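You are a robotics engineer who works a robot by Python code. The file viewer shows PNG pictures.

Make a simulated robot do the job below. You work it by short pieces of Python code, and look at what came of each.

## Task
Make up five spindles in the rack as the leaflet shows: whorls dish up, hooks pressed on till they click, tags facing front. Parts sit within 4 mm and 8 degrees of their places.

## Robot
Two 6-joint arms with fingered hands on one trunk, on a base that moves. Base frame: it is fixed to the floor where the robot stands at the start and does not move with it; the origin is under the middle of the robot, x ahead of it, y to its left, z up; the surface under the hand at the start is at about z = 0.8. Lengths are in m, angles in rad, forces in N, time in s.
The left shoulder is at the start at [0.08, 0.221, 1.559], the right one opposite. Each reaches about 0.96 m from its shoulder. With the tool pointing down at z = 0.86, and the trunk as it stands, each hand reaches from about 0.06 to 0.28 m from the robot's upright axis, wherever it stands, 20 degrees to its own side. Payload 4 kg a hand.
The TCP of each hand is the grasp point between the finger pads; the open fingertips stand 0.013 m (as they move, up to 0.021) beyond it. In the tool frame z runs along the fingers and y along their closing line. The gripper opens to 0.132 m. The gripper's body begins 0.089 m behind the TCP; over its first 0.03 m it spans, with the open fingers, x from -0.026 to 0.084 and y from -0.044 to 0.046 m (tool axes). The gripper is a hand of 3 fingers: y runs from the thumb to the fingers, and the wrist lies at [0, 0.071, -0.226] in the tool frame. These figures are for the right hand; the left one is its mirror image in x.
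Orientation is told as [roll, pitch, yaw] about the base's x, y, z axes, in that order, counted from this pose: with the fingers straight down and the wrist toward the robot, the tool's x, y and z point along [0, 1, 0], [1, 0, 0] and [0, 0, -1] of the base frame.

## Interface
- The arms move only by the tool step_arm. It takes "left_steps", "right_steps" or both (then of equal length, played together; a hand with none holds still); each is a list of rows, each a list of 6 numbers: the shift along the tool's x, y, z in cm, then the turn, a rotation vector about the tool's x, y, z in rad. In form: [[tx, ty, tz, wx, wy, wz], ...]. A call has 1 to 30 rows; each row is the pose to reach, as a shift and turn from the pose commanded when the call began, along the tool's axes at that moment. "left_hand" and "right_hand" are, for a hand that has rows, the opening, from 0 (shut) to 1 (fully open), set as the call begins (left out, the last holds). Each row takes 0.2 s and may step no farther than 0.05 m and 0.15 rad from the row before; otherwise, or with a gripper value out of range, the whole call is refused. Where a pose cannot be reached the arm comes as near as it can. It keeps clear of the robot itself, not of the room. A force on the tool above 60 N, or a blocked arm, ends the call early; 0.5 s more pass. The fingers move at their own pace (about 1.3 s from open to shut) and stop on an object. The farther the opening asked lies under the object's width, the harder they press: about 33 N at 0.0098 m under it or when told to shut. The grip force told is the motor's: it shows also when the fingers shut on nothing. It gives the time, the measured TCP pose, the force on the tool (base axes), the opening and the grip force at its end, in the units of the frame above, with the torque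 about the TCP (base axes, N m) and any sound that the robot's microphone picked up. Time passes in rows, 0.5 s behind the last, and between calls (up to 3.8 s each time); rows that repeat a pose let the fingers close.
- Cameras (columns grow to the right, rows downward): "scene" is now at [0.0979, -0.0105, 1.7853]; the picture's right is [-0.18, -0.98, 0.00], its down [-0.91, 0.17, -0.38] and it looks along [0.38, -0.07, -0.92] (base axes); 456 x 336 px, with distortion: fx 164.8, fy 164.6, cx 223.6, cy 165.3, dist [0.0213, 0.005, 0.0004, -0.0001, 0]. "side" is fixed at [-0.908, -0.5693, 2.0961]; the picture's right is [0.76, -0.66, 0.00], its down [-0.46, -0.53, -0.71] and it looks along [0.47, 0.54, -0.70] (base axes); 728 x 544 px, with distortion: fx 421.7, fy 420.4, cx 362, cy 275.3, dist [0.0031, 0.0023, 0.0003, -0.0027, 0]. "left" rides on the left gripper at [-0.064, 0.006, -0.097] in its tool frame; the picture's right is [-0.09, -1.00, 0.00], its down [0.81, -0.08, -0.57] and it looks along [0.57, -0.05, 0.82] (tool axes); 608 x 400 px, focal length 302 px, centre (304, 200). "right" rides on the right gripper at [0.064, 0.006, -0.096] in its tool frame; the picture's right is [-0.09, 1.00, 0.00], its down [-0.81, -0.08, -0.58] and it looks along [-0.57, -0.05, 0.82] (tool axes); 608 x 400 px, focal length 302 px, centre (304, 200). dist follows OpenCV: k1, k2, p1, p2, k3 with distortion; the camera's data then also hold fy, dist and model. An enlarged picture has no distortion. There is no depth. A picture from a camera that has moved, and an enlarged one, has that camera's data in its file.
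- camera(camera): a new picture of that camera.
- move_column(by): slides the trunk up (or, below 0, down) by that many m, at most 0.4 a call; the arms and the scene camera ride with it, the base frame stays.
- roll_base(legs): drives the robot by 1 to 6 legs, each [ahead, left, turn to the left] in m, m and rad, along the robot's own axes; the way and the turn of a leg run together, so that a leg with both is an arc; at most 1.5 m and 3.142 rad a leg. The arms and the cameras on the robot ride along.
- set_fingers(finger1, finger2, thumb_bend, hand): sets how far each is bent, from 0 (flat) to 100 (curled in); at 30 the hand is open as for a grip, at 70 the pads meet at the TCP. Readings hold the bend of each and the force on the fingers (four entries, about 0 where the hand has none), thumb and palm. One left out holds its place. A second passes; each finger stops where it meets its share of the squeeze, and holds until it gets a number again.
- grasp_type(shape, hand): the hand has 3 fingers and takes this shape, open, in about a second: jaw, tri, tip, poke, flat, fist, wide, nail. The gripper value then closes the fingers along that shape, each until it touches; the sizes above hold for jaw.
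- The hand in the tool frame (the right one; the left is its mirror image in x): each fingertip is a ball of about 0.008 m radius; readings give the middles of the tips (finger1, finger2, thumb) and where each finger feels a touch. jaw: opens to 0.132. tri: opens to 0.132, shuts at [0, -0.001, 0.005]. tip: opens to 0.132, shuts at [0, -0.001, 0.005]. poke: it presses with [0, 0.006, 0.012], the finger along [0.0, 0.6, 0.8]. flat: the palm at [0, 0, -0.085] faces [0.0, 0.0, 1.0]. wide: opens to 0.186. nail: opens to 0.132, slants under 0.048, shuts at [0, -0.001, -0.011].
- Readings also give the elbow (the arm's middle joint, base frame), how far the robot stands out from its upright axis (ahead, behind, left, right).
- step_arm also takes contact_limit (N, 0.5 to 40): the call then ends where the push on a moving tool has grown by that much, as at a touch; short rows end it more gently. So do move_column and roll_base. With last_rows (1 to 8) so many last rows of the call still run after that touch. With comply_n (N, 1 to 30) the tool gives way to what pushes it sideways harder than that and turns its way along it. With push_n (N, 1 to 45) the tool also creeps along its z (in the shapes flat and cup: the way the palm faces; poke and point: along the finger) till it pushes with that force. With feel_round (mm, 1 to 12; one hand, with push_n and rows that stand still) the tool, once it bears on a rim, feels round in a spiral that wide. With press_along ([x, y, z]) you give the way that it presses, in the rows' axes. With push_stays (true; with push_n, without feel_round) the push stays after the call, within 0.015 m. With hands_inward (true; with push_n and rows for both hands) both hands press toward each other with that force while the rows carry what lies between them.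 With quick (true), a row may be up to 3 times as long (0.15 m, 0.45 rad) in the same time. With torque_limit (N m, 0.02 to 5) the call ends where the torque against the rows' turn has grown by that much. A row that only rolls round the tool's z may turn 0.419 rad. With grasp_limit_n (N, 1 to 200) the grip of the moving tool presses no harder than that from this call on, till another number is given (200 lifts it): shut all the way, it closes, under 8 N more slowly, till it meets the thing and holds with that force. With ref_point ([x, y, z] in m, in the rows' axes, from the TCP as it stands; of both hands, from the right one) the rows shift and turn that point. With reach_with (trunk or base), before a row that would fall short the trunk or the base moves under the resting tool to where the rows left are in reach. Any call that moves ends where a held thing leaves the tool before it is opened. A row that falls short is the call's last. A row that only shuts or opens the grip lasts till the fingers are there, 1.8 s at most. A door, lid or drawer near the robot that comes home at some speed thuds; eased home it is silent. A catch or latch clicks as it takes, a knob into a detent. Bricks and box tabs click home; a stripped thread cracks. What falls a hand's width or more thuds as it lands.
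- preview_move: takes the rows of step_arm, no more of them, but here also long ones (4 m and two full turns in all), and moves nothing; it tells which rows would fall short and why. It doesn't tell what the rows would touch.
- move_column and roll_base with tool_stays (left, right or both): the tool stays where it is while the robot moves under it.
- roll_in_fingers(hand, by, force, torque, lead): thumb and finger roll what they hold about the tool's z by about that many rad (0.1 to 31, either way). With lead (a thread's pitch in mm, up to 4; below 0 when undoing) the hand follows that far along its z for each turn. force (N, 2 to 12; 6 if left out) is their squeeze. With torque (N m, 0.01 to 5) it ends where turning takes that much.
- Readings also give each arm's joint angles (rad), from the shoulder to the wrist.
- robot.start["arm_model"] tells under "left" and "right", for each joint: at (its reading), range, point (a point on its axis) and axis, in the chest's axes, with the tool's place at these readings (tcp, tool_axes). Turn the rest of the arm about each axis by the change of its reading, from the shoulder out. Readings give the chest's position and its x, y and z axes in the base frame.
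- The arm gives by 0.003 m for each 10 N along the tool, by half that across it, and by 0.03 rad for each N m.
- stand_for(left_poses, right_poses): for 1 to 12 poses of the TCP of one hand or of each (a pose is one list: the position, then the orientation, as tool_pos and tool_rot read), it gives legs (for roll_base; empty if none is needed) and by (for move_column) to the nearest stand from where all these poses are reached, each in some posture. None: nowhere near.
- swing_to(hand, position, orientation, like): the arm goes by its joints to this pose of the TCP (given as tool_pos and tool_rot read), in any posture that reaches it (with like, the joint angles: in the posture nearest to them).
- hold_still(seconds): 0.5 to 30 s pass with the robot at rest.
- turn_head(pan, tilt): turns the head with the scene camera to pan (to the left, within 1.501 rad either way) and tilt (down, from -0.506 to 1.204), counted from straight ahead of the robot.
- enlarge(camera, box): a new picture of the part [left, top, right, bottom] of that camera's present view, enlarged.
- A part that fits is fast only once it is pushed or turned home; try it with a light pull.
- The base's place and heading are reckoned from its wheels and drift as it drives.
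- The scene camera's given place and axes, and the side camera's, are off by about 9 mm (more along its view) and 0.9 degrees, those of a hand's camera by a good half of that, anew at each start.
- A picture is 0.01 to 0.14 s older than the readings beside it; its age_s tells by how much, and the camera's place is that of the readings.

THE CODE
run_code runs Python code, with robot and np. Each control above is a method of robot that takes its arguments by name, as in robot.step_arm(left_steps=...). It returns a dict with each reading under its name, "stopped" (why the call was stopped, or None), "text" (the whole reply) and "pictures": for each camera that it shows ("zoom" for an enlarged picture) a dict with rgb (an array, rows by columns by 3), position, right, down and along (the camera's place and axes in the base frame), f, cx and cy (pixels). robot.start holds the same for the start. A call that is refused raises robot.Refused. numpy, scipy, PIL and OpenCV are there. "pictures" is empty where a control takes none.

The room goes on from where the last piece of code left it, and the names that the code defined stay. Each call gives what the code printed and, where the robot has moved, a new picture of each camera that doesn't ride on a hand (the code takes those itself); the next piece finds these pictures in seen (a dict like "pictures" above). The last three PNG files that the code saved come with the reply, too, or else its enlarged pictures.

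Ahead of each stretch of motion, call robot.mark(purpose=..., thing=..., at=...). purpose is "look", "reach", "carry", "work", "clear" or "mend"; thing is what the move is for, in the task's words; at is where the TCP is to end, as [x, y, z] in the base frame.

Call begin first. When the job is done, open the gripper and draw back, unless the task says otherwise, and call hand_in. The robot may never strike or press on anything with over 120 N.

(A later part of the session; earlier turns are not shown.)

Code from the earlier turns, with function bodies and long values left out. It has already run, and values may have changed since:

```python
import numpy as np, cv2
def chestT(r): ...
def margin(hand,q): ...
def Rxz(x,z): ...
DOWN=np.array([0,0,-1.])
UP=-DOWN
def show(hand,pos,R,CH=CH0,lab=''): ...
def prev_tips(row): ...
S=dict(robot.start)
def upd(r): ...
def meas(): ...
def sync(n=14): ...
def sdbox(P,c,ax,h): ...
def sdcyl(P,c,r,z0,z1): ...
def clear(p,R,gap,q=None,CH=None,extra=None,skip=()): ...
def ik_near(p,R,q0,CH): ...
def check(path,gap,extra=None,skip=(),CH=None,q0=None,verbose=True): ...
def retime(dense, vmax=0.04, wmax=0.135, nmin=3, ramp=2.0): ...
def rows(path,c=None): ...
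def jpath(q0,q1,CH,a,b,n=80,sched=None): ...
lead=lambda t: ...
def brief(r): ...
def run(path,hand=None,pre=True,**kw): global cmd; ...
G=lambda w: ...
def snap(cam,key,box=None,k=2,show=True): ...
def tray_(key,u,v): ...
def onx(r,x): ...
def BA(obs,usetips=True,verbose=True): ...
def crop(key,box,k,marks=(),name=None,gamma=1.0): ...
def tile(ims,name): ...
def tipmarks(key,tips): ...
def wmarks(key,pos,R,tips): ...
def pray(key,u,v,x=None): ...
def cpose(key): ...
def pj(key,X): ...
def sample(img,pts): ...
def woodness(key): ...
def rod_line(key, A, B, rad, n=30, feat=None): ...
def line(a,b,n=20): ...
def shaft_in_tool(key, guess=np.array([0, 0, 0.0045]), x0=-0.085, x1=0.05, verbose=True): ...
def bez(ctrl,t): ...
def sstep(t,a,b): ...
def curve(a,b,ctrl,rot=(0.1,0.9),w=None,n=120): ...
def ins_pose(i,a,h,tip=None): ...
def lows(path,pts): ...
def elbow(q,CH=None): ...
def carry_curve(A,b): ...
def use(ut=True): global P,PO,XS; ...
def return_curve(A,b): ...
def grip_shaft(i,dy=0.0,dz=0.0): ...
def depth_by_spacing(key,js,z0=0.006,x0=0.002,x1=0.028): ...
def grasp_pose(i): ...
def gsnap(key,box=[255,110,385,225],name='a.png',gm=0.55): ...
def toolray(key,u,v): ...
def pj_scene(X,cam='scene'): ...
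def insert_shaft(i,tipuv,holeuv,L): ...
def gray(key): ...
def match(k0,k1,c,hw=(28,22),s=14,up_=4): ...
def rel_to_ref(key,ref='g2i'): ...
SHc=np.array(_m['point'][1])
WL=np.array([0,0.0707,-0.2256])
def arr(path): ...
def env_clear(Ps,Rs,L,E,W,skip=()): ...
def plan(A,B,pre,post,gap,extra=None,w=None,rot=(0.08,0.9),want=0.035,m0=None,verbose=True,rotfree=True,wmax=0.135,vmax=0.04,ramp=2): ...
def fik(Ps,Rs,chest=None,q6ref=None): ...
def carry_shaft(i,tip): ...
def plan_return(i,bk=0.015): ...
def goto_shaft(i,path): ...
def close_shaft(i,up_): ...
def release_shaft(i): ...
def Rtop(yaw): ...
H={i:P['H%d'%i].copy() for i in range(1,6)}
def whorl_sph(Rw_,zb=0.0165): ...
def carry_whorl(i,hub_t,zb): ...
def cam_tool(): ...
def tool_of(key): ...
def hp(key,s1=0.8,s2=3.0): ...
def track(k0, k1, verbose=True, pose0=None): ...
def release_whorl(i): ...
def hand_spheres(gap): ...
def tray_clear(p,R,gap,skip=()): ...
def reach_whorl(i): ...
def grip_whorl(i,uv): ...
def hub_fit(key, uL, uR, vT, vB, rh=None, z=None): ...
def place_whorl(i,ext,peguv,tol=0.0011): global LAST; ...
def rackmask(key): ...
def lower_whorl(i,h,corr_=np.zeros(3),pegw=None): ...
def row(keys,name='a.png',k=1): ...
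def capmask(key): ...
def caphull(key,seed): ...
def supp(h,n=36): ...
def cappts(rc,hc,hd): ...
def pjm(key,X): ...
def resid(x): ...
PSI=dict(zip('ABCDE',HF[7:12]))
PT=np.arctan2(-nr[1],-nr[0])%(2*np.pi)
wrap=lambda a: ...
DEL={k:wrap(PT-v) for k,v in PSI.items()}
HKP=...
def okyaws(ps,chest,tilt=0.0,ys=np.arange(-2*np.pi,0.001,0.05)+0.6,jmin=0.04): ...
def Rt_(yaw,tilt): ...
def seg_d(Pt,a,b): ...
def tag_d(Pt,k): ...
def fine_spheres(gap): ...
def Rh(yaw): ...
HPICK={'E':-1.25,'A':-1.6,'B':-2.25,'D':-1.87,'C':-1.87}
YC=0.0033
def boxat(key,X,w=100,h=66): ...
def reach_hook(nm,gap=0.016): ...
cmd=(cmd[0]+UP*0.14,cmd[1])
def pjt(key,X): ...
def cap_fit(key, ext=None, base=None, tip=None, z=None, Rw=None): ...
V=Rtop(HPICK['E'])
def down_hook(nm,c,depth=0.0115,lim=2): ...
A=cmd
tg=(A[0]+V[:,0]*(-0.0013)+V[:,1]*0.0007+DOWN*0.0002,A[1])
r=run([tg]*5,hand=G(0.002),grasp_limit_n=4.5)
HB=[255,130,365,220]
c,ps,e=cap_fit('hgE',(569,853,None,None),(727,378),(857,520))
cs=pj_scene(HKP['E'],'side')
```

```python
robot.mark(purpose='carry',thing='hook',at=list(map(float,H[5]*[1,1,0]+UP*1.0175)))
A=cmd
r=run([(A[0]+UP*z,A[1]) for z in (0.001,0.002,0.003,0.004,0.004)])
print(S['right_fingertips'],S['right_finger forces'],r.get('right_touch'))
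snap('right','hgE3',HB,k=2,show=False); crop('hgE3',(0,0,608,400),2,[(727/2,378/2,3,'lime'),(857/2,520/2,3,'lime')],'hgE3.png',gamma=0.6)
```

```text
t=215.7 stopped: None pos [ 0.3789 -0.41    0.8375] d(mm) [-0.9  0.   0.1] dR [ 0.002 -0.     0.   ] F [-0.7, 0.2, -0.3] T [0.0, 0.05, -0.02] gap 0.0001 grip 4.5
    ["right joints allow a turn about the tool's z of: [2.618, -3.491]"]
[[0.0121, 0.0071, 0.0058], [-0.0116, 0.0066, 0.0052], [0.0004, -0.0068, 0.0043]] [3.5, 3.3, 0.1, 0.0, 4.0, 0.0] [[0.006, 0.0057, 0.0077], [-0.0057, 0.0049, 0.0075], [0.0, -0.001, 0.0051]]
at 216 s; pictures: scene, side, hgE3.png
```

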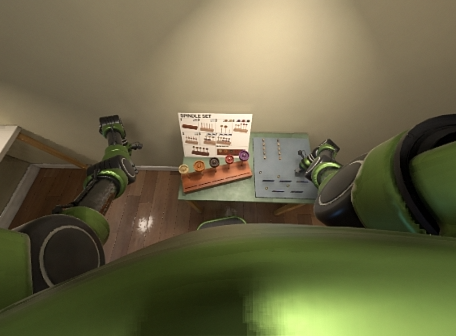

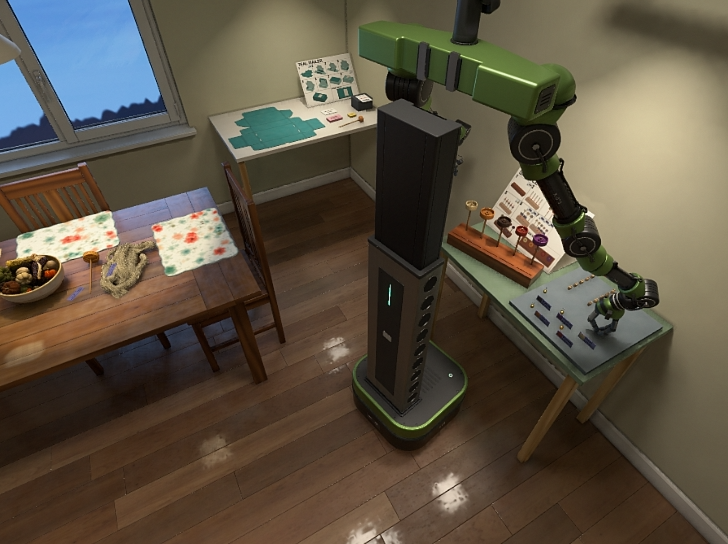

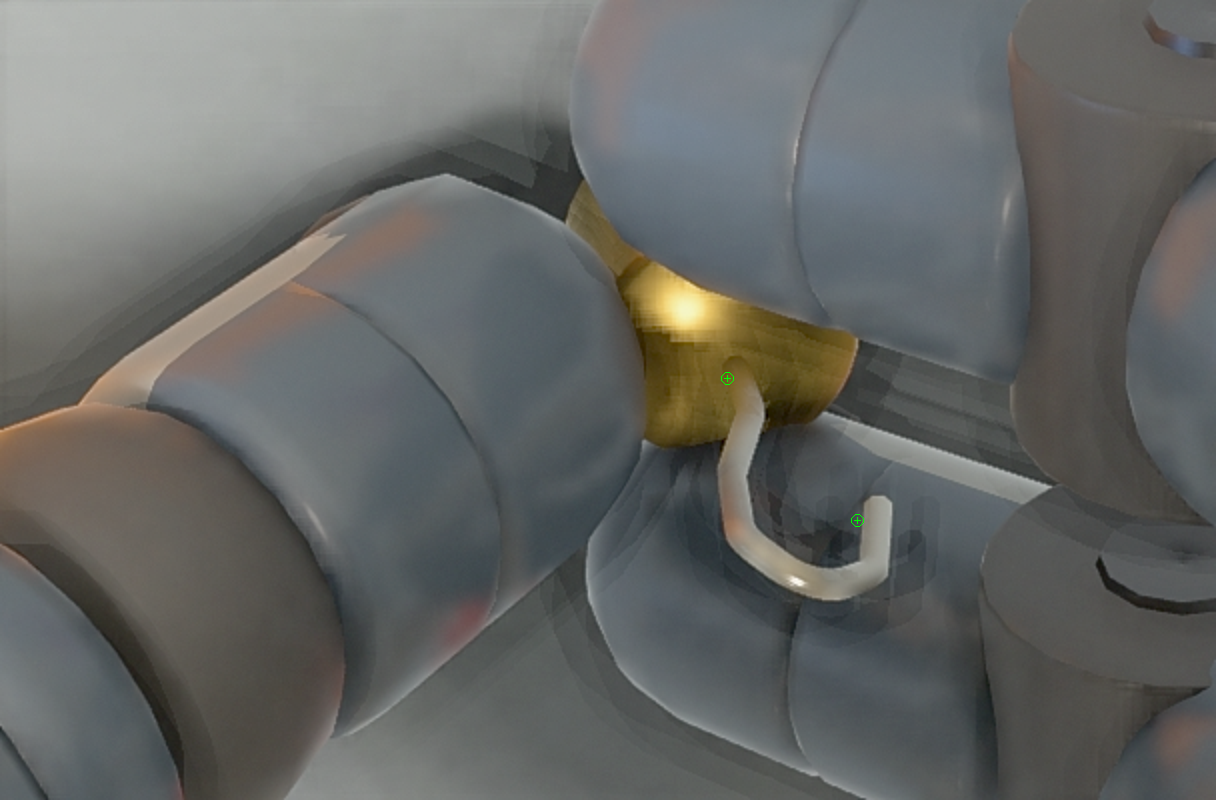

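```python
snap('right','hgE4',HB,k=2,show=False)
r=upd(robot.hold_still(seconds=2)); brief(r); print(S['right_fingertips'],S['right_finger forces'],r.get('right_touch'))
snap('right','hgE5',HB,k=2,show=False)
m=[(736/2,367/2,3,'lime'),(878/2,505/2,3,'lime')]
a=crop('hgE4',(250,60,500,340),3,m,gamma=0.6); b=crop('hgE5',(250,60,500,340),3,m,gamma=0.6); tile([a,b],'a.png')
```

```text
t=217.7 stopped: None pos [ 0.3791 -0.4095  0.8373] d(mm) [-0.7  0.5 -0.1] dR [ 0.002 -0.     0.   ] F [0.1, 0.1, 0.5] T [-0.01, 0.04, 0.02] gap 0.0001 grip 4.6
[[0.0119, 0.0052, 0.005], [-0.0122, 0.0035, 0.005], [-0.0004, -0.0038, 0.0031]] [0.0, 1.7, 0.0, 0.0, 0.0, 0.0] [None, [-0.0045, 0.0041, 0.0049], None]
at 218 s; pictures: scene, side, a.png
```

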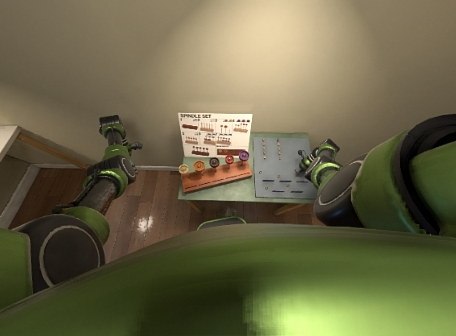

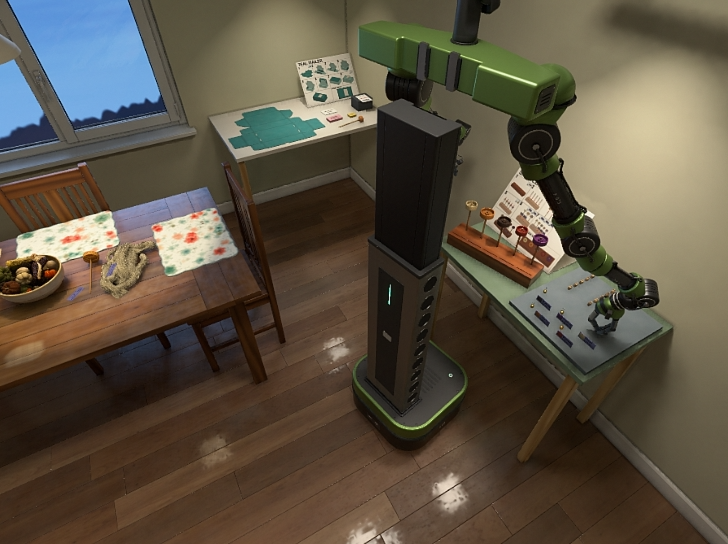

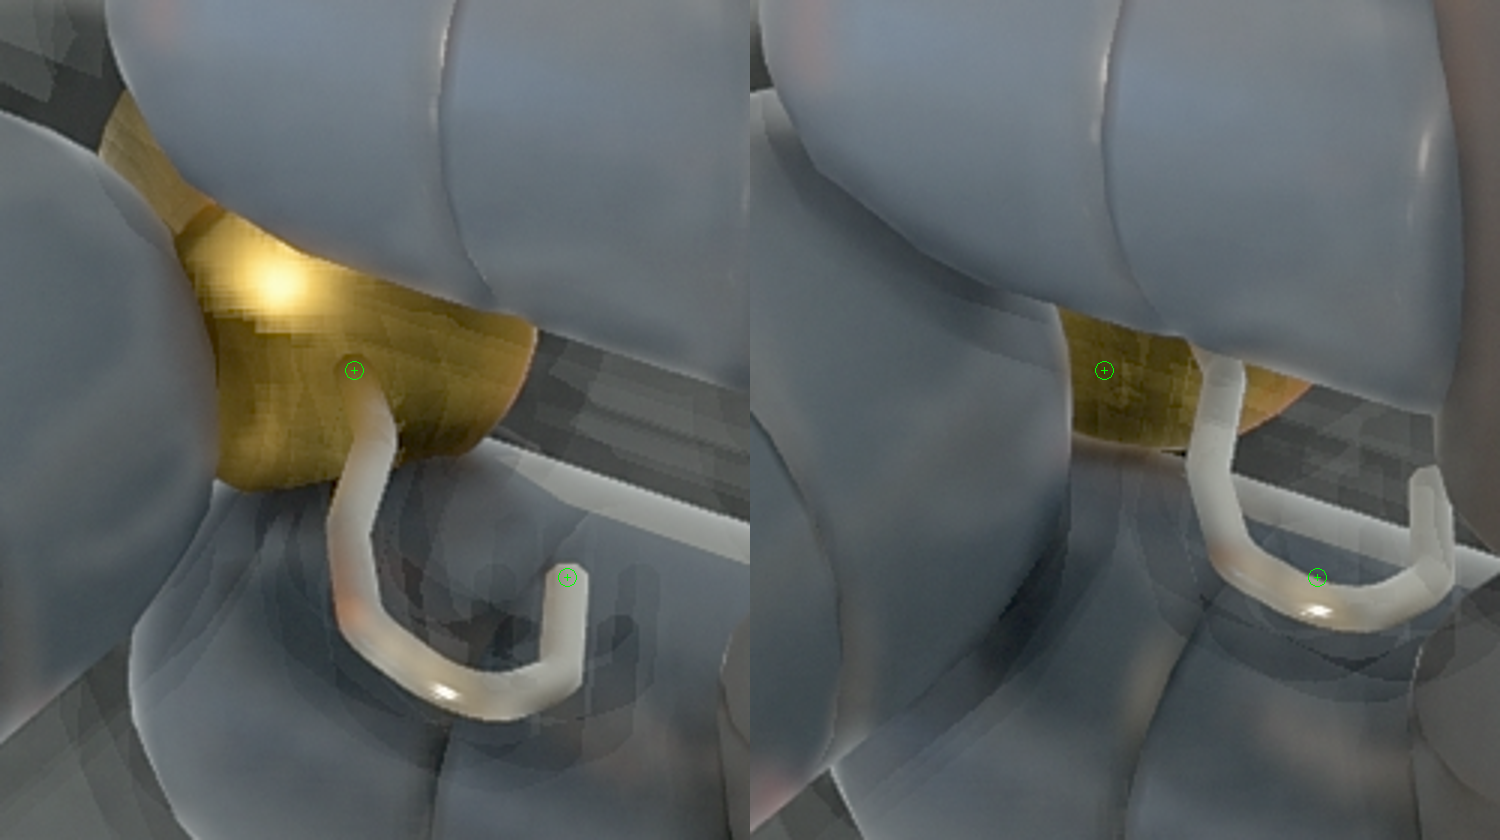

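```python
robot.mark(purpose='mend',thing='hook',at=list(map(float,HKP['E']+UP*0.035)))
A=cmd
r=run([(A[0]+UP*z,A[1]) for z in (0.003,0.008,0.013,0.016)],hand=G(0.04))
snap('right','hmE',k=2,show=False)
r=upd(robot.grasp_type(shape='nail',hand='right')); brief(r); print(S['right_fingertips'],S['right_bend'])
snap('right','hnE',k=2,show=False); crop('hnE',(0,0,608,400),2,[],'hnE.png',gamma=0.7)
snap('right','hnEz',boxat('hnE',HKP['E']+UP*0.014,110,72),k=2,show=False); crop('hnEz',(0,0,608,400),2,[],'hnEz.png',gamma=0.7)
```

```text
t=219.0 stopped: None pos [ 0.3798 -0.4092  0.855 ] d(mm) [-0.   0.8  1.6] dR [ 0.002 -0.     0.   ] F [-0.2, 0.1, 0.1] T [-0.01, -0.01, 0.01] gap 0.0377 grip 0.0
    ["right joints allow a turn about the tool's z of: [2.618, -3.491]"]
t=219.9 stopped: None pos [ 0.3795 -0.4093  0.855 ] d(mm) [-0.3  0.7  1.6] dR [ 0.002 -0.     0.   ] F [-0.6, -0.1, -0.7] T [0.02, 0.02, 0.0] gap 0.1315 grip 0.1
[[0.012, 0.0719, 0.0062], [-0.012, 0.0727, 0.0063], [-0.0003, -0.0735, 0.0052]] [31.0, 30.0, 30.0]
at 220 s; pictures: scene, side, hnE.png, hnEz.png
```

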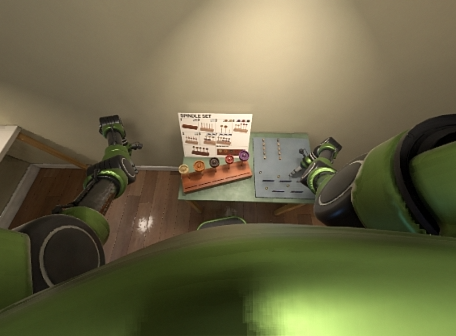

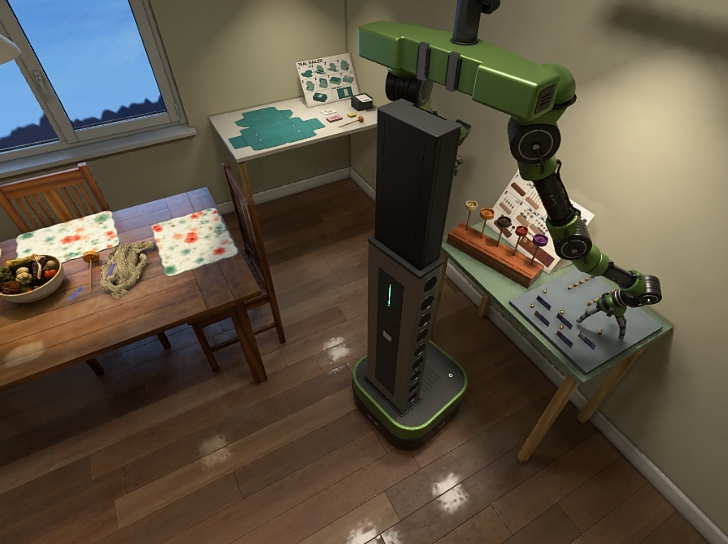

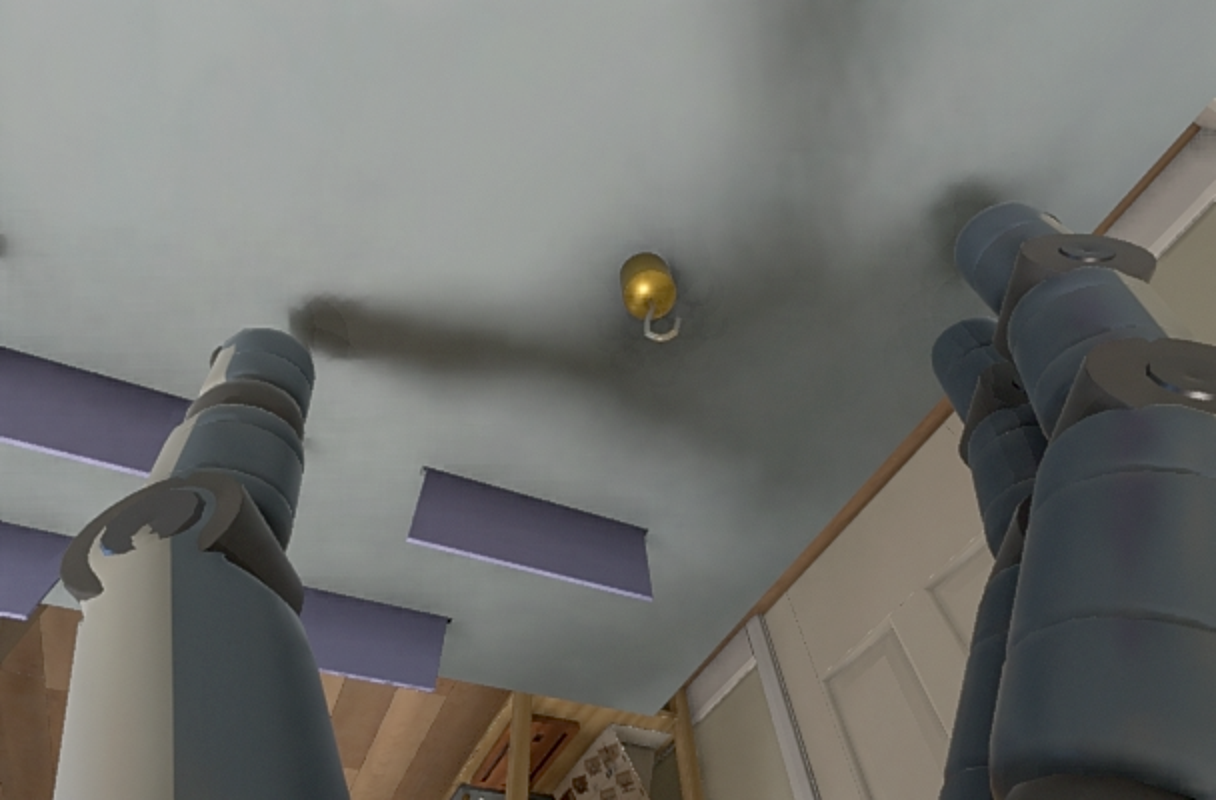

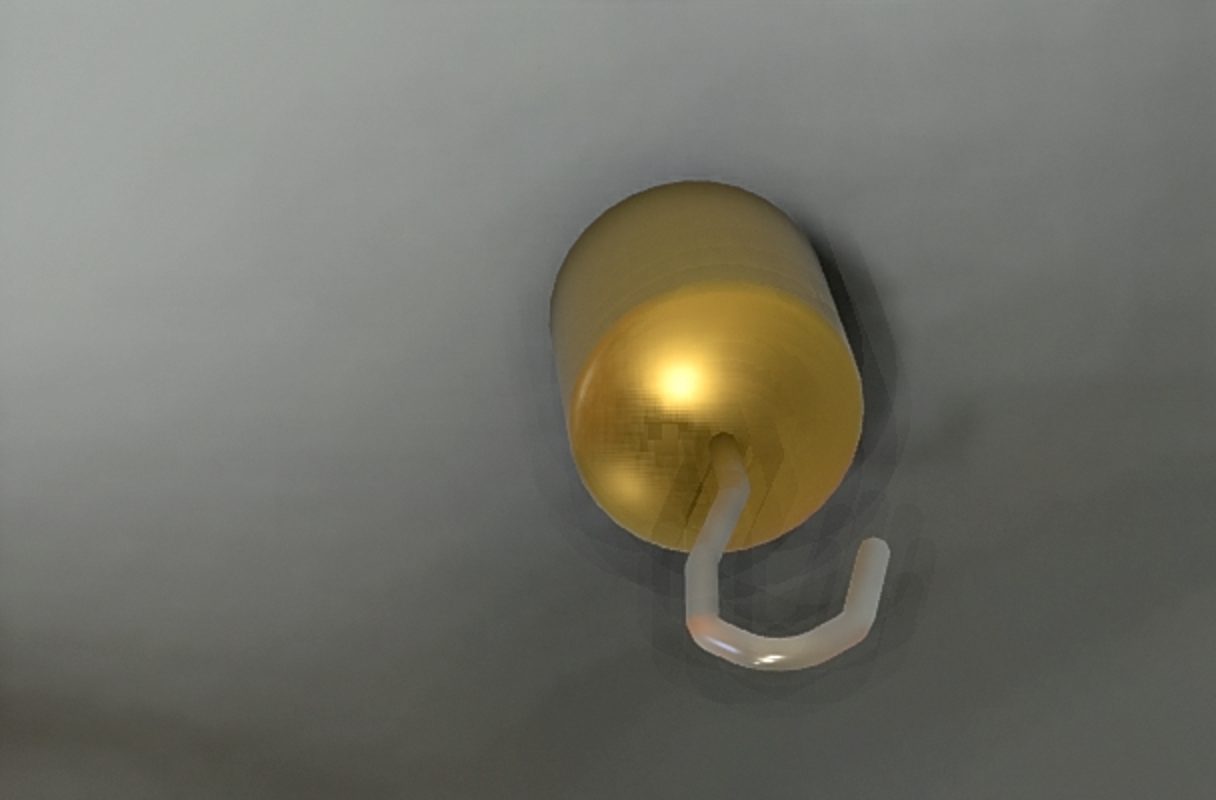

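```python
c,ps,e=cap_fit('hnEz',(550,863,180,552),(723,444),(875,549)); print(c,V.T@c,ps,e)
PSI['E']=ps; DEL['E']=wrap(PT-ps); print(DEL['E'])
A=cmd; err=meas()[0]-A[0]; err[2]=0; d=c-V[:,1]*YC; d[2]=0
tg=A[0]+d+0.4*err+DOWN*0.008
robot.mark(purpose='reach',thing='hook',at=list(map(float,tg+DOWN*0.026)))
r=run([(A[0]+(tg-A[0])*f,A[1]) for f in (0.1,0.25,0.45,0.65,0.85,1)],hand=G(0.02))
print(S['right_fingertips'],S['right_bend'])
snap('right','hnE2',k=2,show=False); crop('hnE2',(0,0,608,400),2,[],'hnE2.png',gamma=0.7)
cs=pj_scene(cmd[0],'side'); snap('side','hnEs',[cs[0]-22,cs[1]-22,cs[0]+22,cs[1]+11],k=1,show=False)
cs=pj_scene(cmd[0]); snap('scene','hnEc',[cs[0]-20,cs[1]-16,cs[0]+20,cs[1]+14],k=1,show=False)
tile([crop('hnEs',(0,0,728,544),1,gamma=0.6),crop('hnEc',(0,0,456,336),1.6,gamma=0.7)],'a.png')
```

```text
[ 0.0022 -0.0078 -0.0371] [-0.0004  0.0081  0.0371] 5.000589479298727 [ 0.4 -1.  -0.5 -0.1  0.   0.6  0.6 -0. ]
-1.789379402081869
t=223.3 stopped: None pos [ 0.3806 -0.4142  0.8462] d(mm) [-0.3  0.2  0.8] dR [ 0.002 -0.     0.   ] F [0.0, 0.1, -1.1] T [0.0, -0.01, 0.02] gap 0.0201 grip 0.1
    ["right joints allow a turn about the tool's z of: [2.618, -3.491]"]
[[0.0128, 0.0175, -0.0105], [-0.0118, 0.0185, -0.0107], [0.0002, -0.0191, -0.0124]] [70.0, 70.0, 48.0]
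at 223 s; pictures: scene, side, hnE2.png, a.png
```

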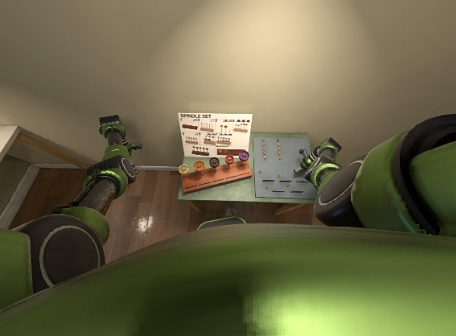

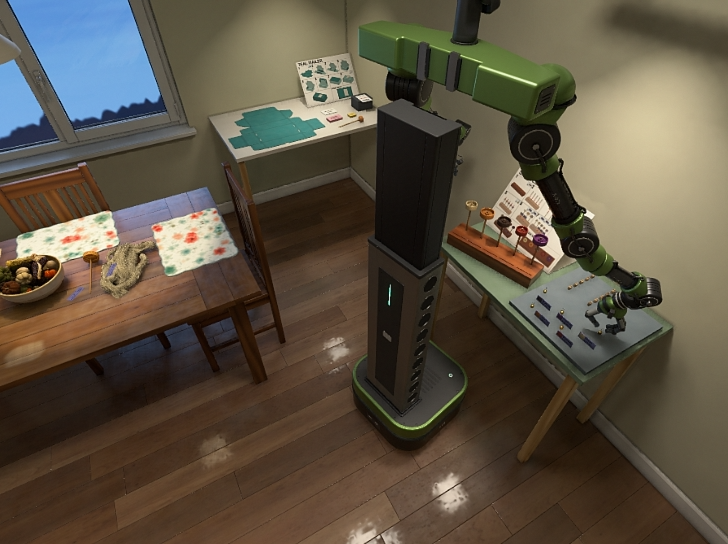

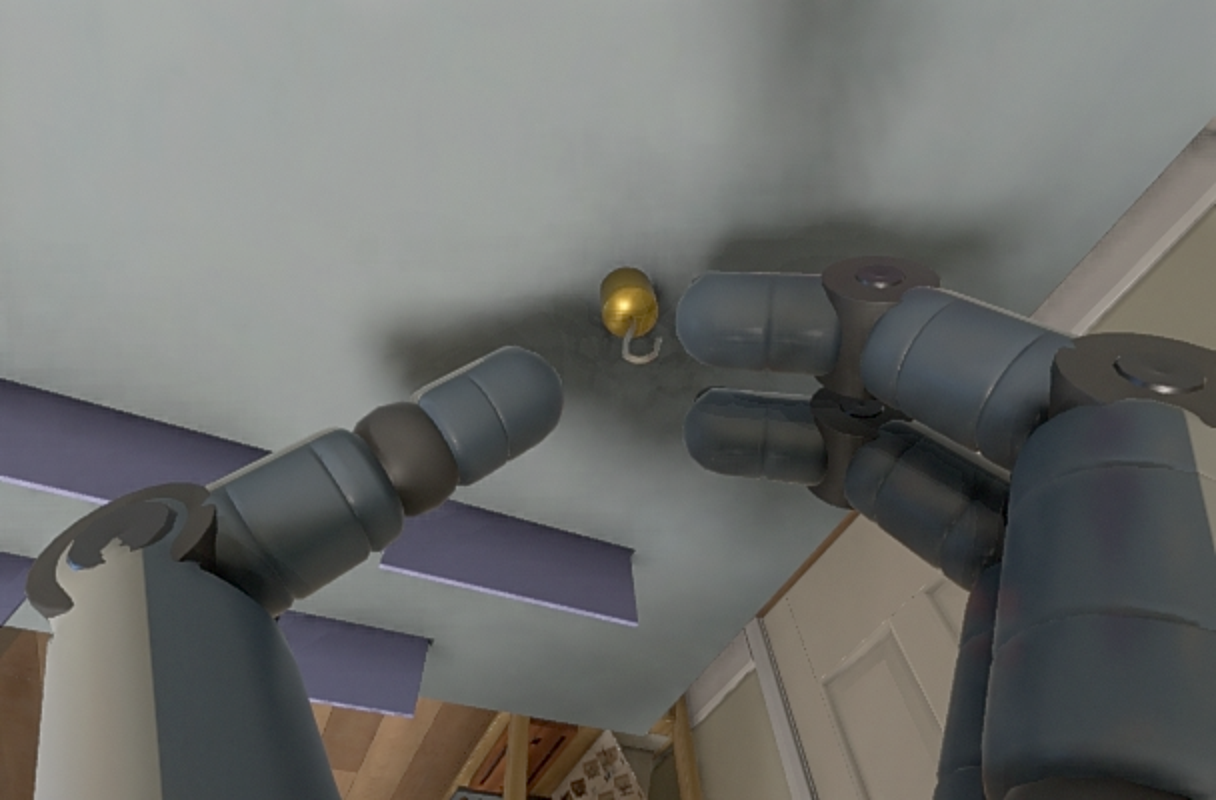

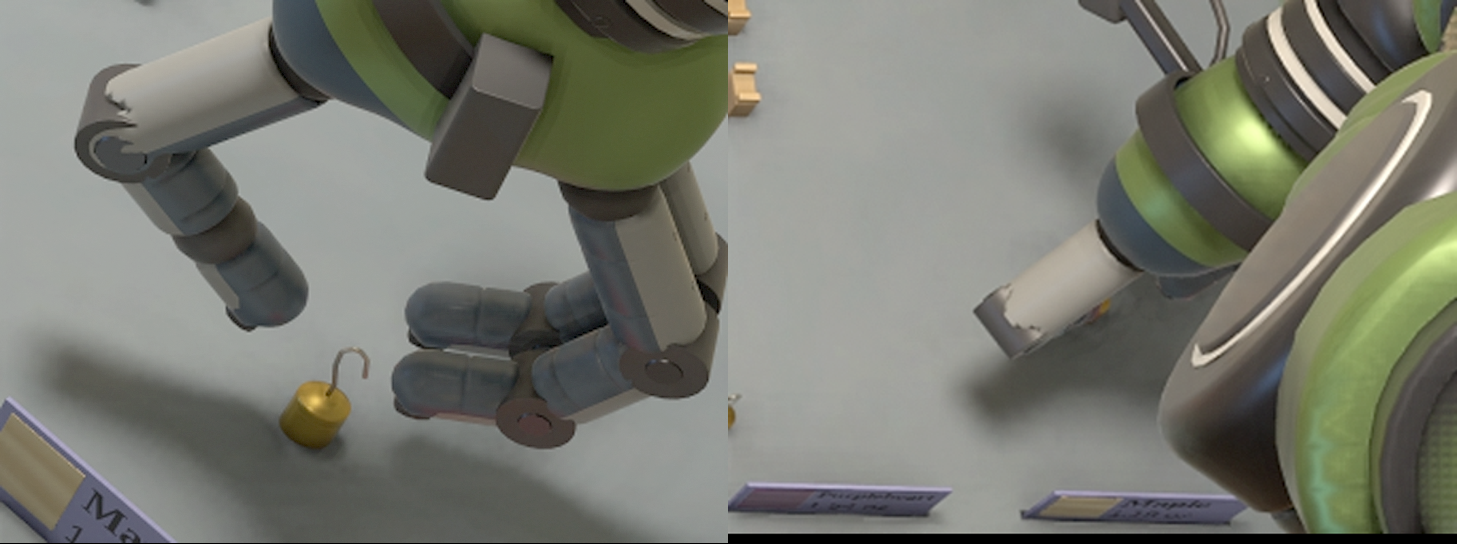

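```python
snap('right','hnE2z',boxat('hnE2',cmd[0]+V[:,1]*YC+DOWN*0.016,110,72),k=2,show=False)
hu=caphull('hnE2z',np.array([304,180]))*2; ex=(hu[:,0].min(),hu[:,0].max(),hu[:,1].min(),hu[:,1].max()); print(ex)
c,ps,e=cap_fit('hnE2z',ex,z=-0.0288); print(c,V.T@c,e)
r=down_hook('E',c,depth=-0.002)
print(S['right_fingertips'])
snap('right','hdE',[255,155,365,235],k=2,show=False); crop('hdE',(0,0,608,400),2,[],'hdE.png',gamma=0.6)
cs=pj_scene(cmd[0],'side'); snap('side','hdEs',[cs[0]-14,cs[1]-12,cs[0]+14,cs[1]+9],k=1,show=False); crop('hdEs',(0,0,728,544),1.5,[],'a.png',gamma=0.6)
```

```text
(np.float32(401.0), np.float32(719.0), np.float32(163.0), np.float32(553.0))
[ 0.0011 -0.0029 -0.0288] [0.0001 0.0031 0.0288] [-1.7  1.6 -1.6  1.8]
right hand would fall short: row 5, 6, 7, 8, 9 (row 5: the arm is stretched; short by 0.006 m and 0.0 rad; the last pose is in reach with the trunk moved by -0.1 m; with reach_with the robot looks for a place from which the rows are in reach)
right fingertips at the last pose, as now bent (base frame): [[0.398, -0.426, 0.827], [0.375, -0.434, 0.827], [0.375, -0.395, 0.826]]
Traceback (most recent call last):
  File "code123", line 4, in <module>
    r=down_hook('E',c,depth=-0.002)
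  File "code115", line 6, in down_hook
    r=run(path,contact_limit=lim); print('down',A[0][2]-cmd[0][2],'of',tot,r.get('right_touch'),S['right_finger forces']); return r
  File "code18", line 16, in run
    if 'every row is in reach' not in t: print(t); raise RuntimeError('preview')
                                                   ^^^^^^^^^^^^^^^^^^^^^^^^^^^^^
RuntimeError: preview
at 223 s; pictures: scene, side, 560_zoom.png
```

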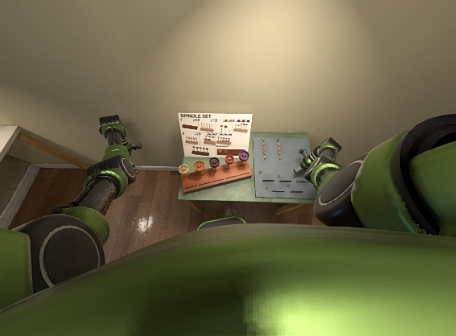

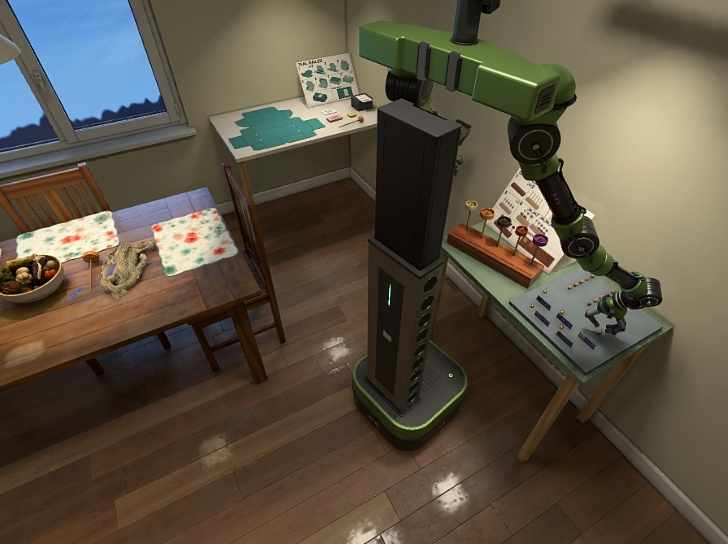

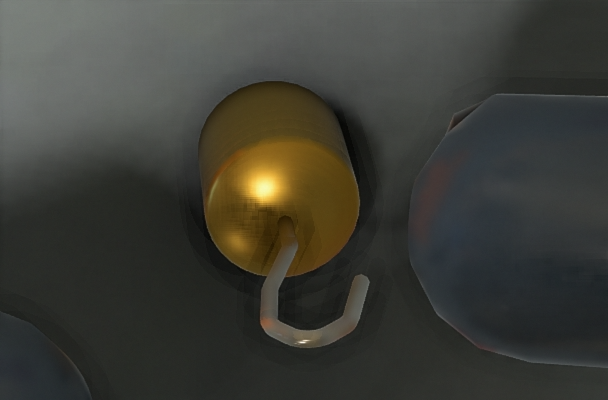

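```python
sh=np.array(S['chest position'])+SHc
for dz in (0.012,0.016,0.02,0.024,0.028,0.032):
    p=cmd[0]+DOWN*dz; t=robot.preview_move(right_steps=rows([(p,cmd[1])]))['text'].split('\n')[0]
    print(dz,round(np.linalg.norm(p+cmd[1]@WL-sh),4),t[:110])
ch=np.array(S['chest position'])
hp_=cmd[0]+c; hp_[2]=0.818
for dz in (0,-0.015,-0.03):
  for y in (-1.25,-1.1,-1.0,-0.9):
    R=Rh(y); ps=np.array([hp_,hp_+UP*0.03]); Q,E_,W_,eb,jm=fik(ps,np.array([R,R]),chest=ch+UP*dz)
    R2=Rh(y+DEL['E']); Q2,_,_,eb2,jm2=fik(np.array([H[5]*[1,1,0]+UP*1.0]),R2[None],chest=ch+UP*dz)
    print(dz,y,'D %.3f'%np.linalg.norm(W_[0]-sh-UP*dz),'q5',Q[:,5],'place q6 %.2f'%Q2[0,6])
```

```text
0.012 0.7215 every row is in reach
0.016 0.7243 every row is in reach
0.02 0.7272 right hand would fall short: row 1 (row 1: the arm is stretched; short by 0.004 m and 0.0 rad; the last pose i
0.024 0.7301 right hand would fall short: row 1 (row 1: the arm is stretched; short by 0.008 m and 0.0 rad; the last pose i
0.028 0.733 right hand would fall short: row 1 (row 1: the arm is stretched; short by 0.012 m and 0.0 rad; the last pose i
0.032 0.736 right hand would fall short: row 1 (row 1: the arm is stretched; short by 0.016 m and 0.0 rad; the last pose i
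0 -1.25 D 0.735 q5 [-1.6003 -1.6478] place q6 3.11
0 -1.1 D 0.736 q5 [-1.6226 -1.6521] place q6 2.92
0 -1.0 D 0.737 q5 [-1.632  -1.6608] place q6 2.79
0 -0.9 D 0.738 q5 [-1.637  -1.6659] place q6 2.67
-0.015 -1.25 D 0.724 q5 [-1.6142 -1.7429] place q6 3.11
-0.015 -1.1 D 0.726 q5 [-1.6367 -1.7551] place q6 2.92
-0.015 -1.0 D 0.726 q5 [-1.6462 -1.76  ] place q6 2.80
-0.015 -0.9 D 0.727 q5 [-1.6513 -1.7625] place q6 2.69
-0.03 -1.25 D 0.713 q5 [-1.6478 -1.8164] place q6 3.11
-0.03 -1.1 D 0.715 q5 [-1.6521 -1.832 ] place q6 2.93
-0.03 -1.0 D 0.716 q5 [-1.6608 -1.8384] place q6 2.81
-0.03 -0.9 D 0.716 q5 [-1.6659 -1.8418] place q6 2.70
at 223 s; pictures: scene, side
```

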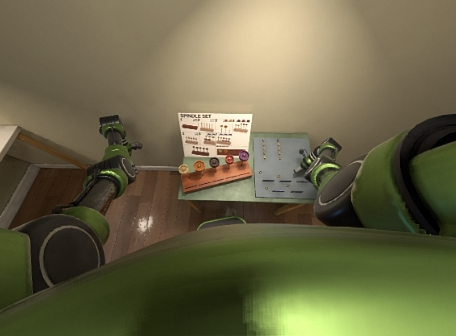

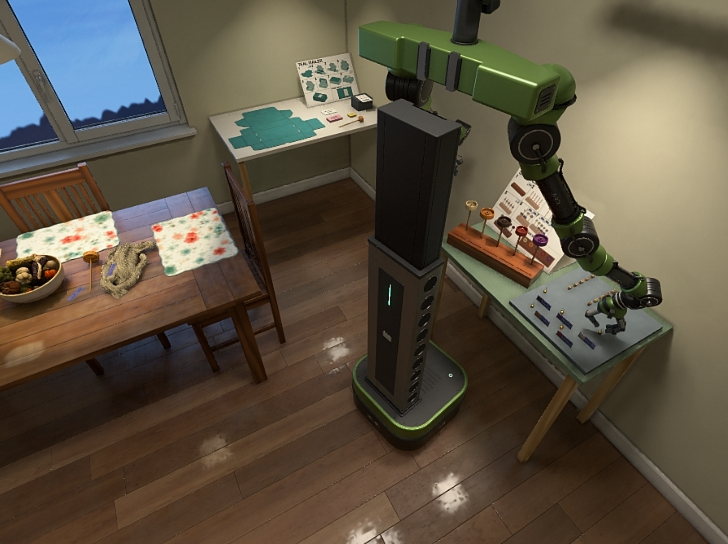

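```python
hp_=meas()[0]*0.4+cmd[0]*0.6+c; hp_[2]=0.8165
r=upd(robot.move_column(by=-0.021)); cmd=(cmd[0]+DOWN*0.021,cmd[1]); brief(r); print(S['chest position'],S['right_joint angles'])
snap('right','hdE0',[255,150,365,230],k=2,show=False); crop('hdE0',(0,0,608,400),2,[],'hdE0.png',gamma=0.6)
hu=caphull('hdE0',np.array([304,180]))*2; ex=(hu[:,0].min(),hu[:,0].max(),hu[:,1].min(),hu[:,1].max()); print(ex)
c,ps,e=cap_fit('hdE0',ex); print(c,V.T@c,e)
```

```text
t=224.1 stopped: None pos [ 0.3816 -0.4137  0.825 ] d(mm) [0.7 0.7 0.6] dR [-0.    -0.002 -0.001] F [0.6, 0.6, -0.5] T [-0.01, -0.02, -0.02] gap 0.0201 grip 0.0
[0.0047, 0.1385, 1.5591] [0.887, 0.504, 0.0, 0.578, 0.218, -1.684, 0.319]
(np.float32(541.0), np.float32(875.0), np.float32(53.0), np.float32(465.0))
[ 0.0005 -0.0033 -0.0084] [-0.0006  0.0033  0.0084] [-0.8  0.7  0.6 -0.6]
at 224 s; pictures: scene, side, hdE0.png
```

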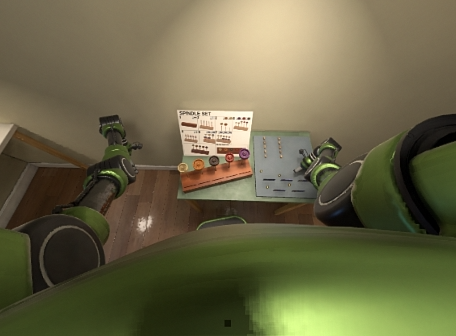

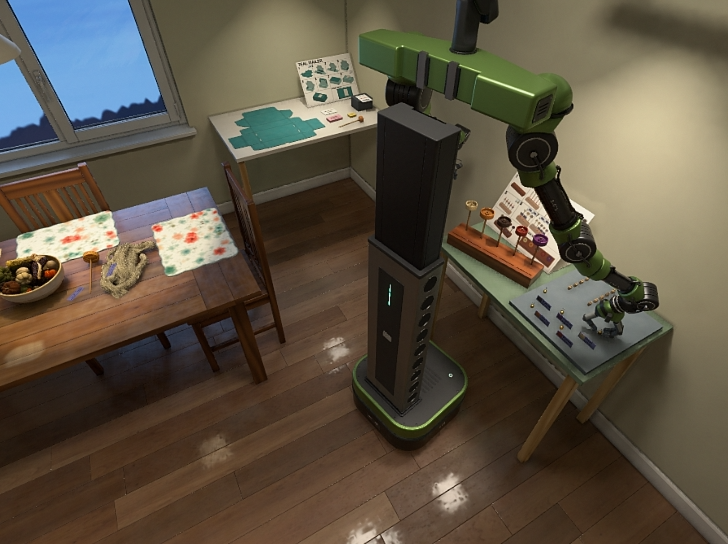

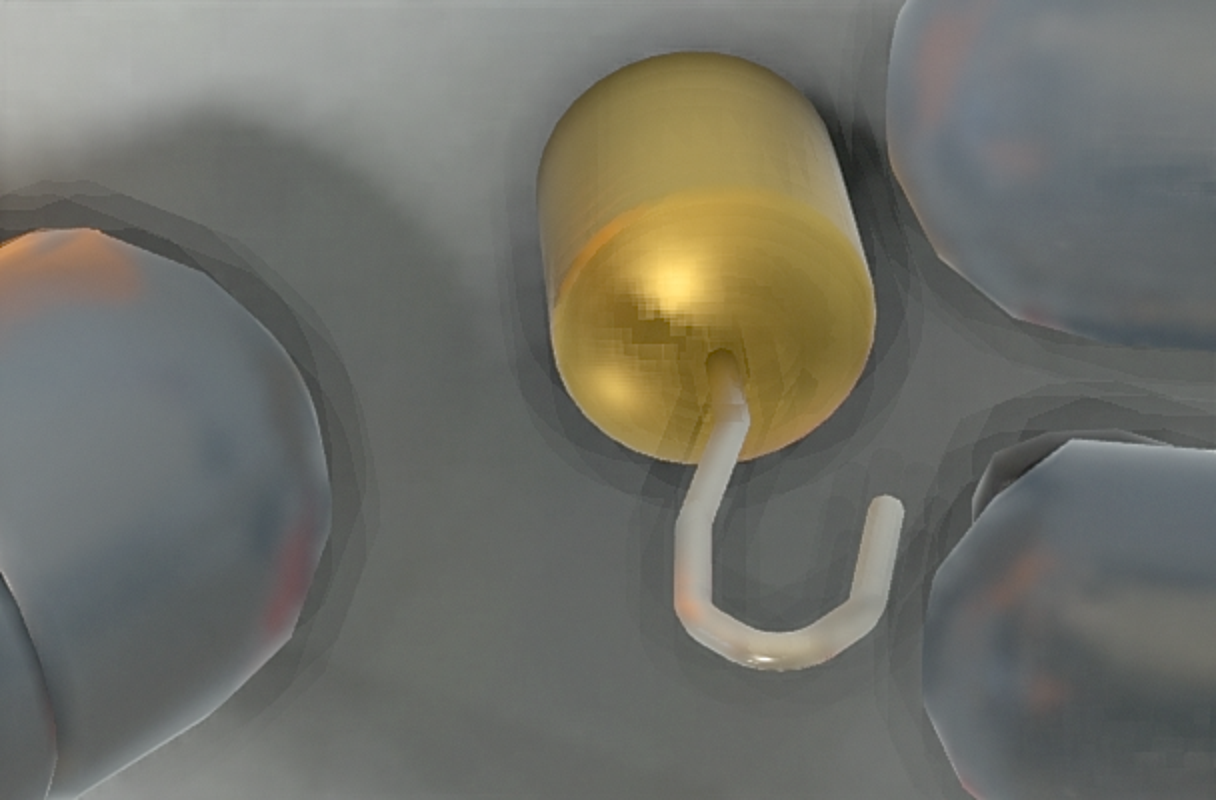

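```python
A=cmd; err=meas()[0]-A[0]; err[2]=0; capw=A[0]+c+0.5*err; path=[]
for f,g in ((0.1,0.25),(0.25,0.65),(0.42,0.95),(0.56,1),(0.68,1),(0.79,1),(0.9,1),(1,1)):
    y=-1.25+0.22*g; p=capw-Rtop(y)[:,1]*YC; p[2]=A[0][2]-0.0115*f; path.append((p,Rh(y)))
HPICK['E']=-1.03; V=Rtop(HPICK['E'])
r=run(path,contact_limit=2); print('down',A[0][2]-cmd[0][2],r.get('right_touch'),S['right_finger forces'],S['right_fingertips'])
snap('right','hdE1',[255,160,365,240],k=2,show=False); crop('hdE1',(0,0,608,400),2,[],'hdE1.png',gamma=0.6)
hu=caphull('hdE1',np.array([304,180]))*2; ex=(hu[:,0].min(),hu[:,0].max(),hu[:,1].min(),hu[:,1].max()); print(ex)
c,ps,e=cap_fit('hdE1',ex); print(c,V.T@c,e)
cs=pj_scene(cmd[0],'side'); snap('side','hdEs',[cs[0]-14,cs[1]-12,cs[0]+14,cs[1]+9],k=1,show=False); crop('hdEs',(0,0,728,544),1.5,[],'a.png',gamma=0.6)
```

```text
t=225.9 stopped: stopped in row 6 (right hand): the force on the tool changed by as much as was asked; the commanded pose now lies on the row's line, as far along as the tool got pos [ 0.381  -0.4149  0.8183] d(mm) [ 1.3 -0.4 -0.1] dR [ 0.004 -0.001 -0.005] F [-0.2, -0.3, 1.0] T [0.01, -0.01, 0.01] gap 0.0201 grip 0.1
    ["right joints allow a turn about the tool's z of: [2.793, -3.142]", "stopped in row 6 (right hand): the force on the tool changed by as much as was asked; the commanded pose now lies on the row's line, as far along as the tool got"]
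down 0.005925104851668195 [None, None, [-0.0024, -0.0177, -0.0015]] [0.0, 0.0, 0.0, 0.0, 0.4, 0.1] [[0.0128, 0.0175, -0.0105], [-0.0118, 0.0185, -0.0107], [0.0002, -0.0191, -0.0124]]
(np.float32(553.0), np.float32(903.0), np.float32(23.0), np.float32(467.0))
[ 0.0019 -0.0027 -0.0008] [0.0003 0.0033 0.0008] [-4.   3.7  3.1 -3.1]
at 226 s; pictures: scene, side, hdE1.png, a.png
```

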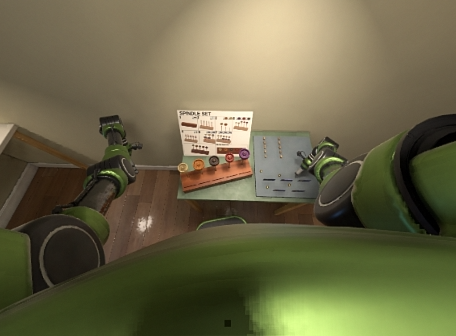

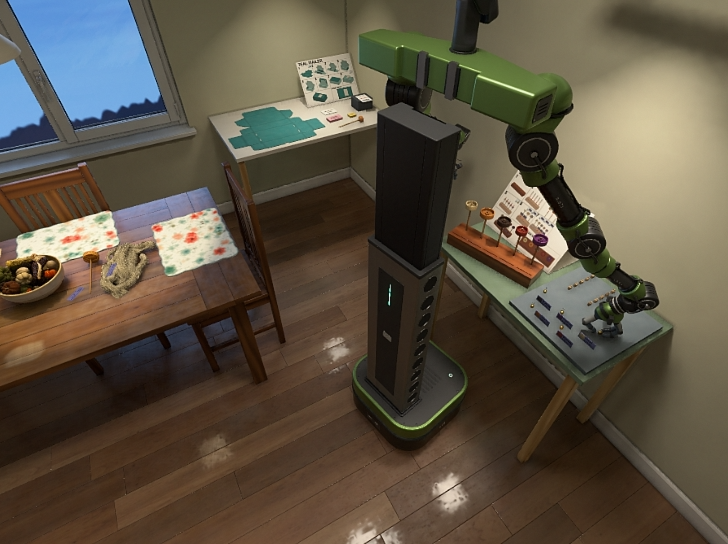

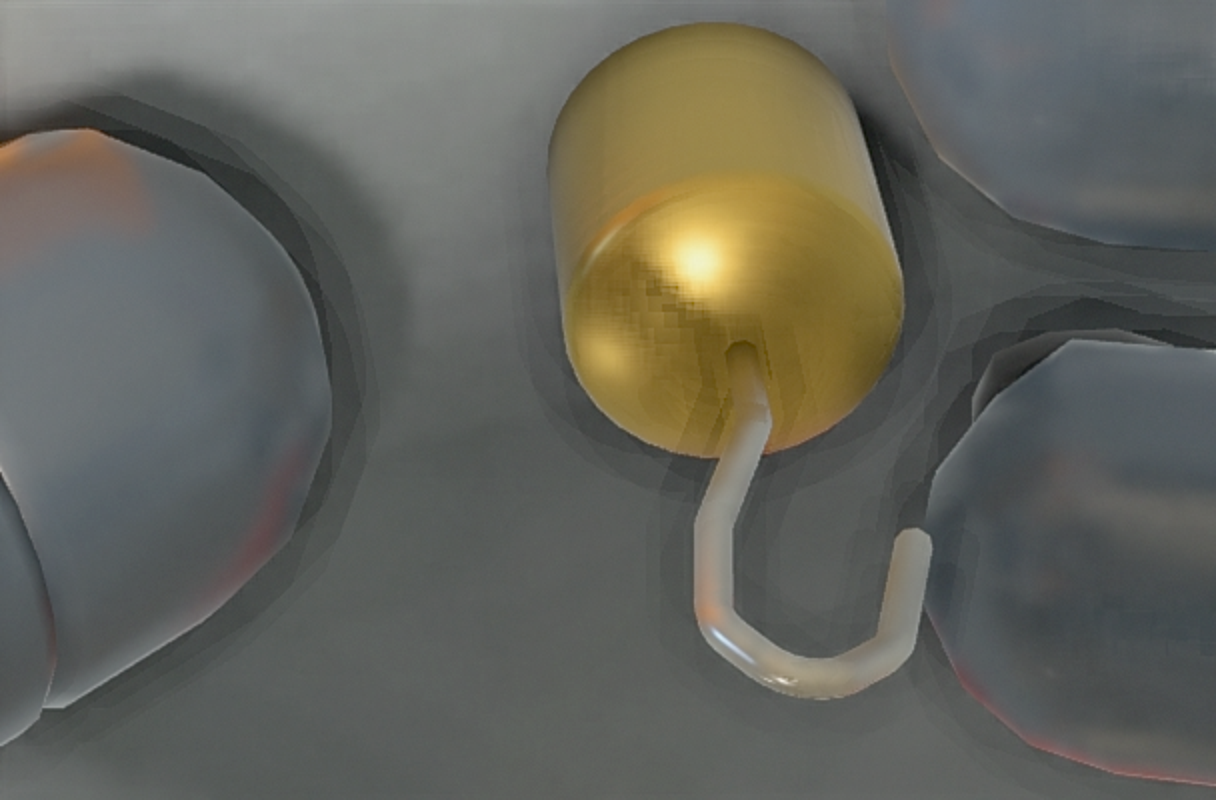

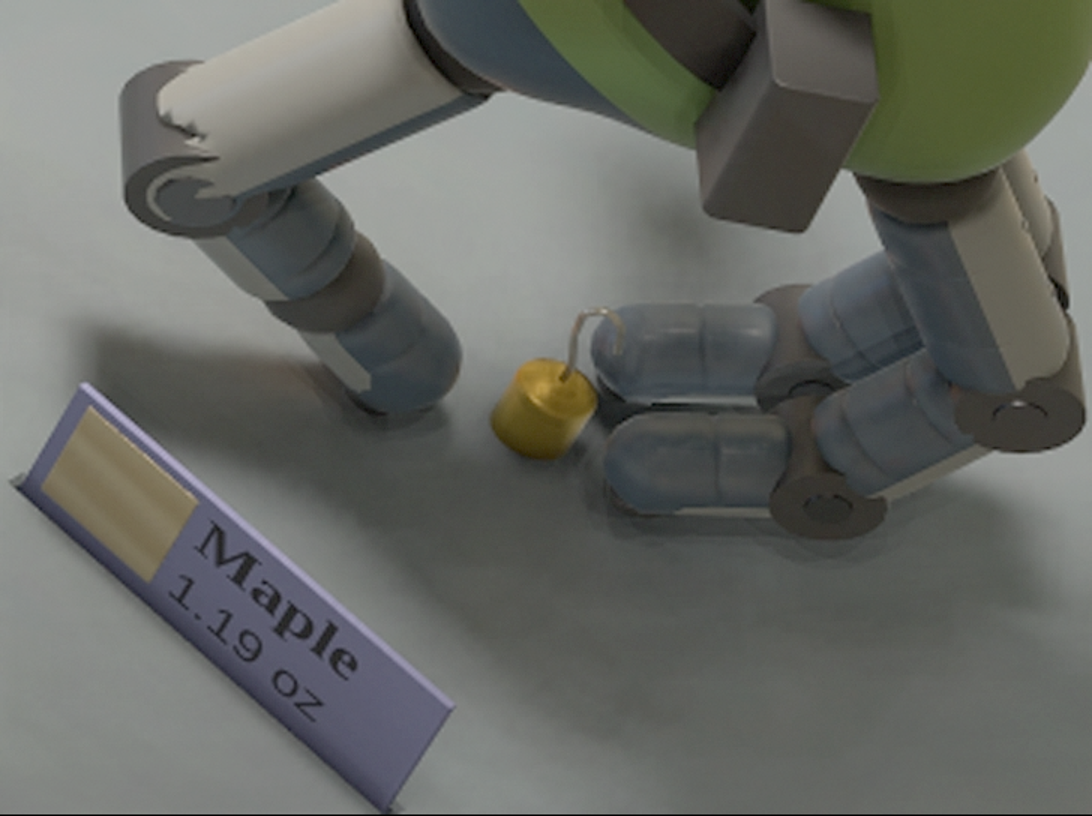

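```python
robot.mark(purpose='reach',thing='hook',at=list(map(float,cmd[0])))
r=run([cmd]*4,hand=G(0.010),push_n=6,grasp_limit_n=10); print(r.get('right_touch'),S['right_finger forces'],S['right_fingertips'])
snap('right','hdE2',[255,150,365,235],k=2,show=False); crop('hdE2',(0,0,608,400),2,[],'hdE2.png',gamma=0.6)
print(r['text'][-700:])
```

```text
t=227.0 stopped: None pos [ 0.3803 -0.4142  0.8158] d(mm) [0.2 0.5 0.7] dR [ 0.004 -0.001 -0.005] F [-1.4, 1.4, 5.8] T [0.05, 0.03, 0.01] gap 0.0109 grip 0.0
    ["right joints allow a turn about the tool's z of: [2.793, -3.142]"]
[None, None, [-0.0017, -0.0113, -0.0026]] [0.0, 0.0, 0.1, 0.0, 6.1, 0.0] [[0.0118, 0.0122, -0.0106], [-0.0115, 0.0128, -0.0112], [-0.0003, -0.013, -0.0124]]
: nail
right_bend: [72.0, 72.0, 54.0]
right_finger forces: [0.0, 0.0, 0.1, 0.0, 6.1, 0.0]
right_fingertips: [[0.0118, 0.0122, -0.0106], [-0.0115, 0.0128, -0.0112], [-0.0003, -0.013, -0.0124]]
right_touch: [-, -, [-0.0017, -0.0113, -0.0026]]
right_joint angles: [0.864, 0.607, 0.0, 0.351, 0.105, -1.592, 0.138]
right_elbow: [0.2404, -0.2678, 1.2735]
right joints allow a turn about the tool's z of: [2.793, -3.142]
trunk travel left (down, up): [-0.812, 0.028]
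robot x, y, heading: [0.0002, 0.1411, 0.0]
stands out: [0.702, 0.29, 0.448, 0.671]
chest position: [0.0028, 0.1382, 1.5594]
chest axes: [[1.0, -0.0004, -0.0023], [0.0004, 1.0, -0.0001], [0.0023, 0.0001, 1.0]]
head pan, tilt: [-0.182, 1.175]
at 227 s; pictures: scene, side, hdE2.png
```

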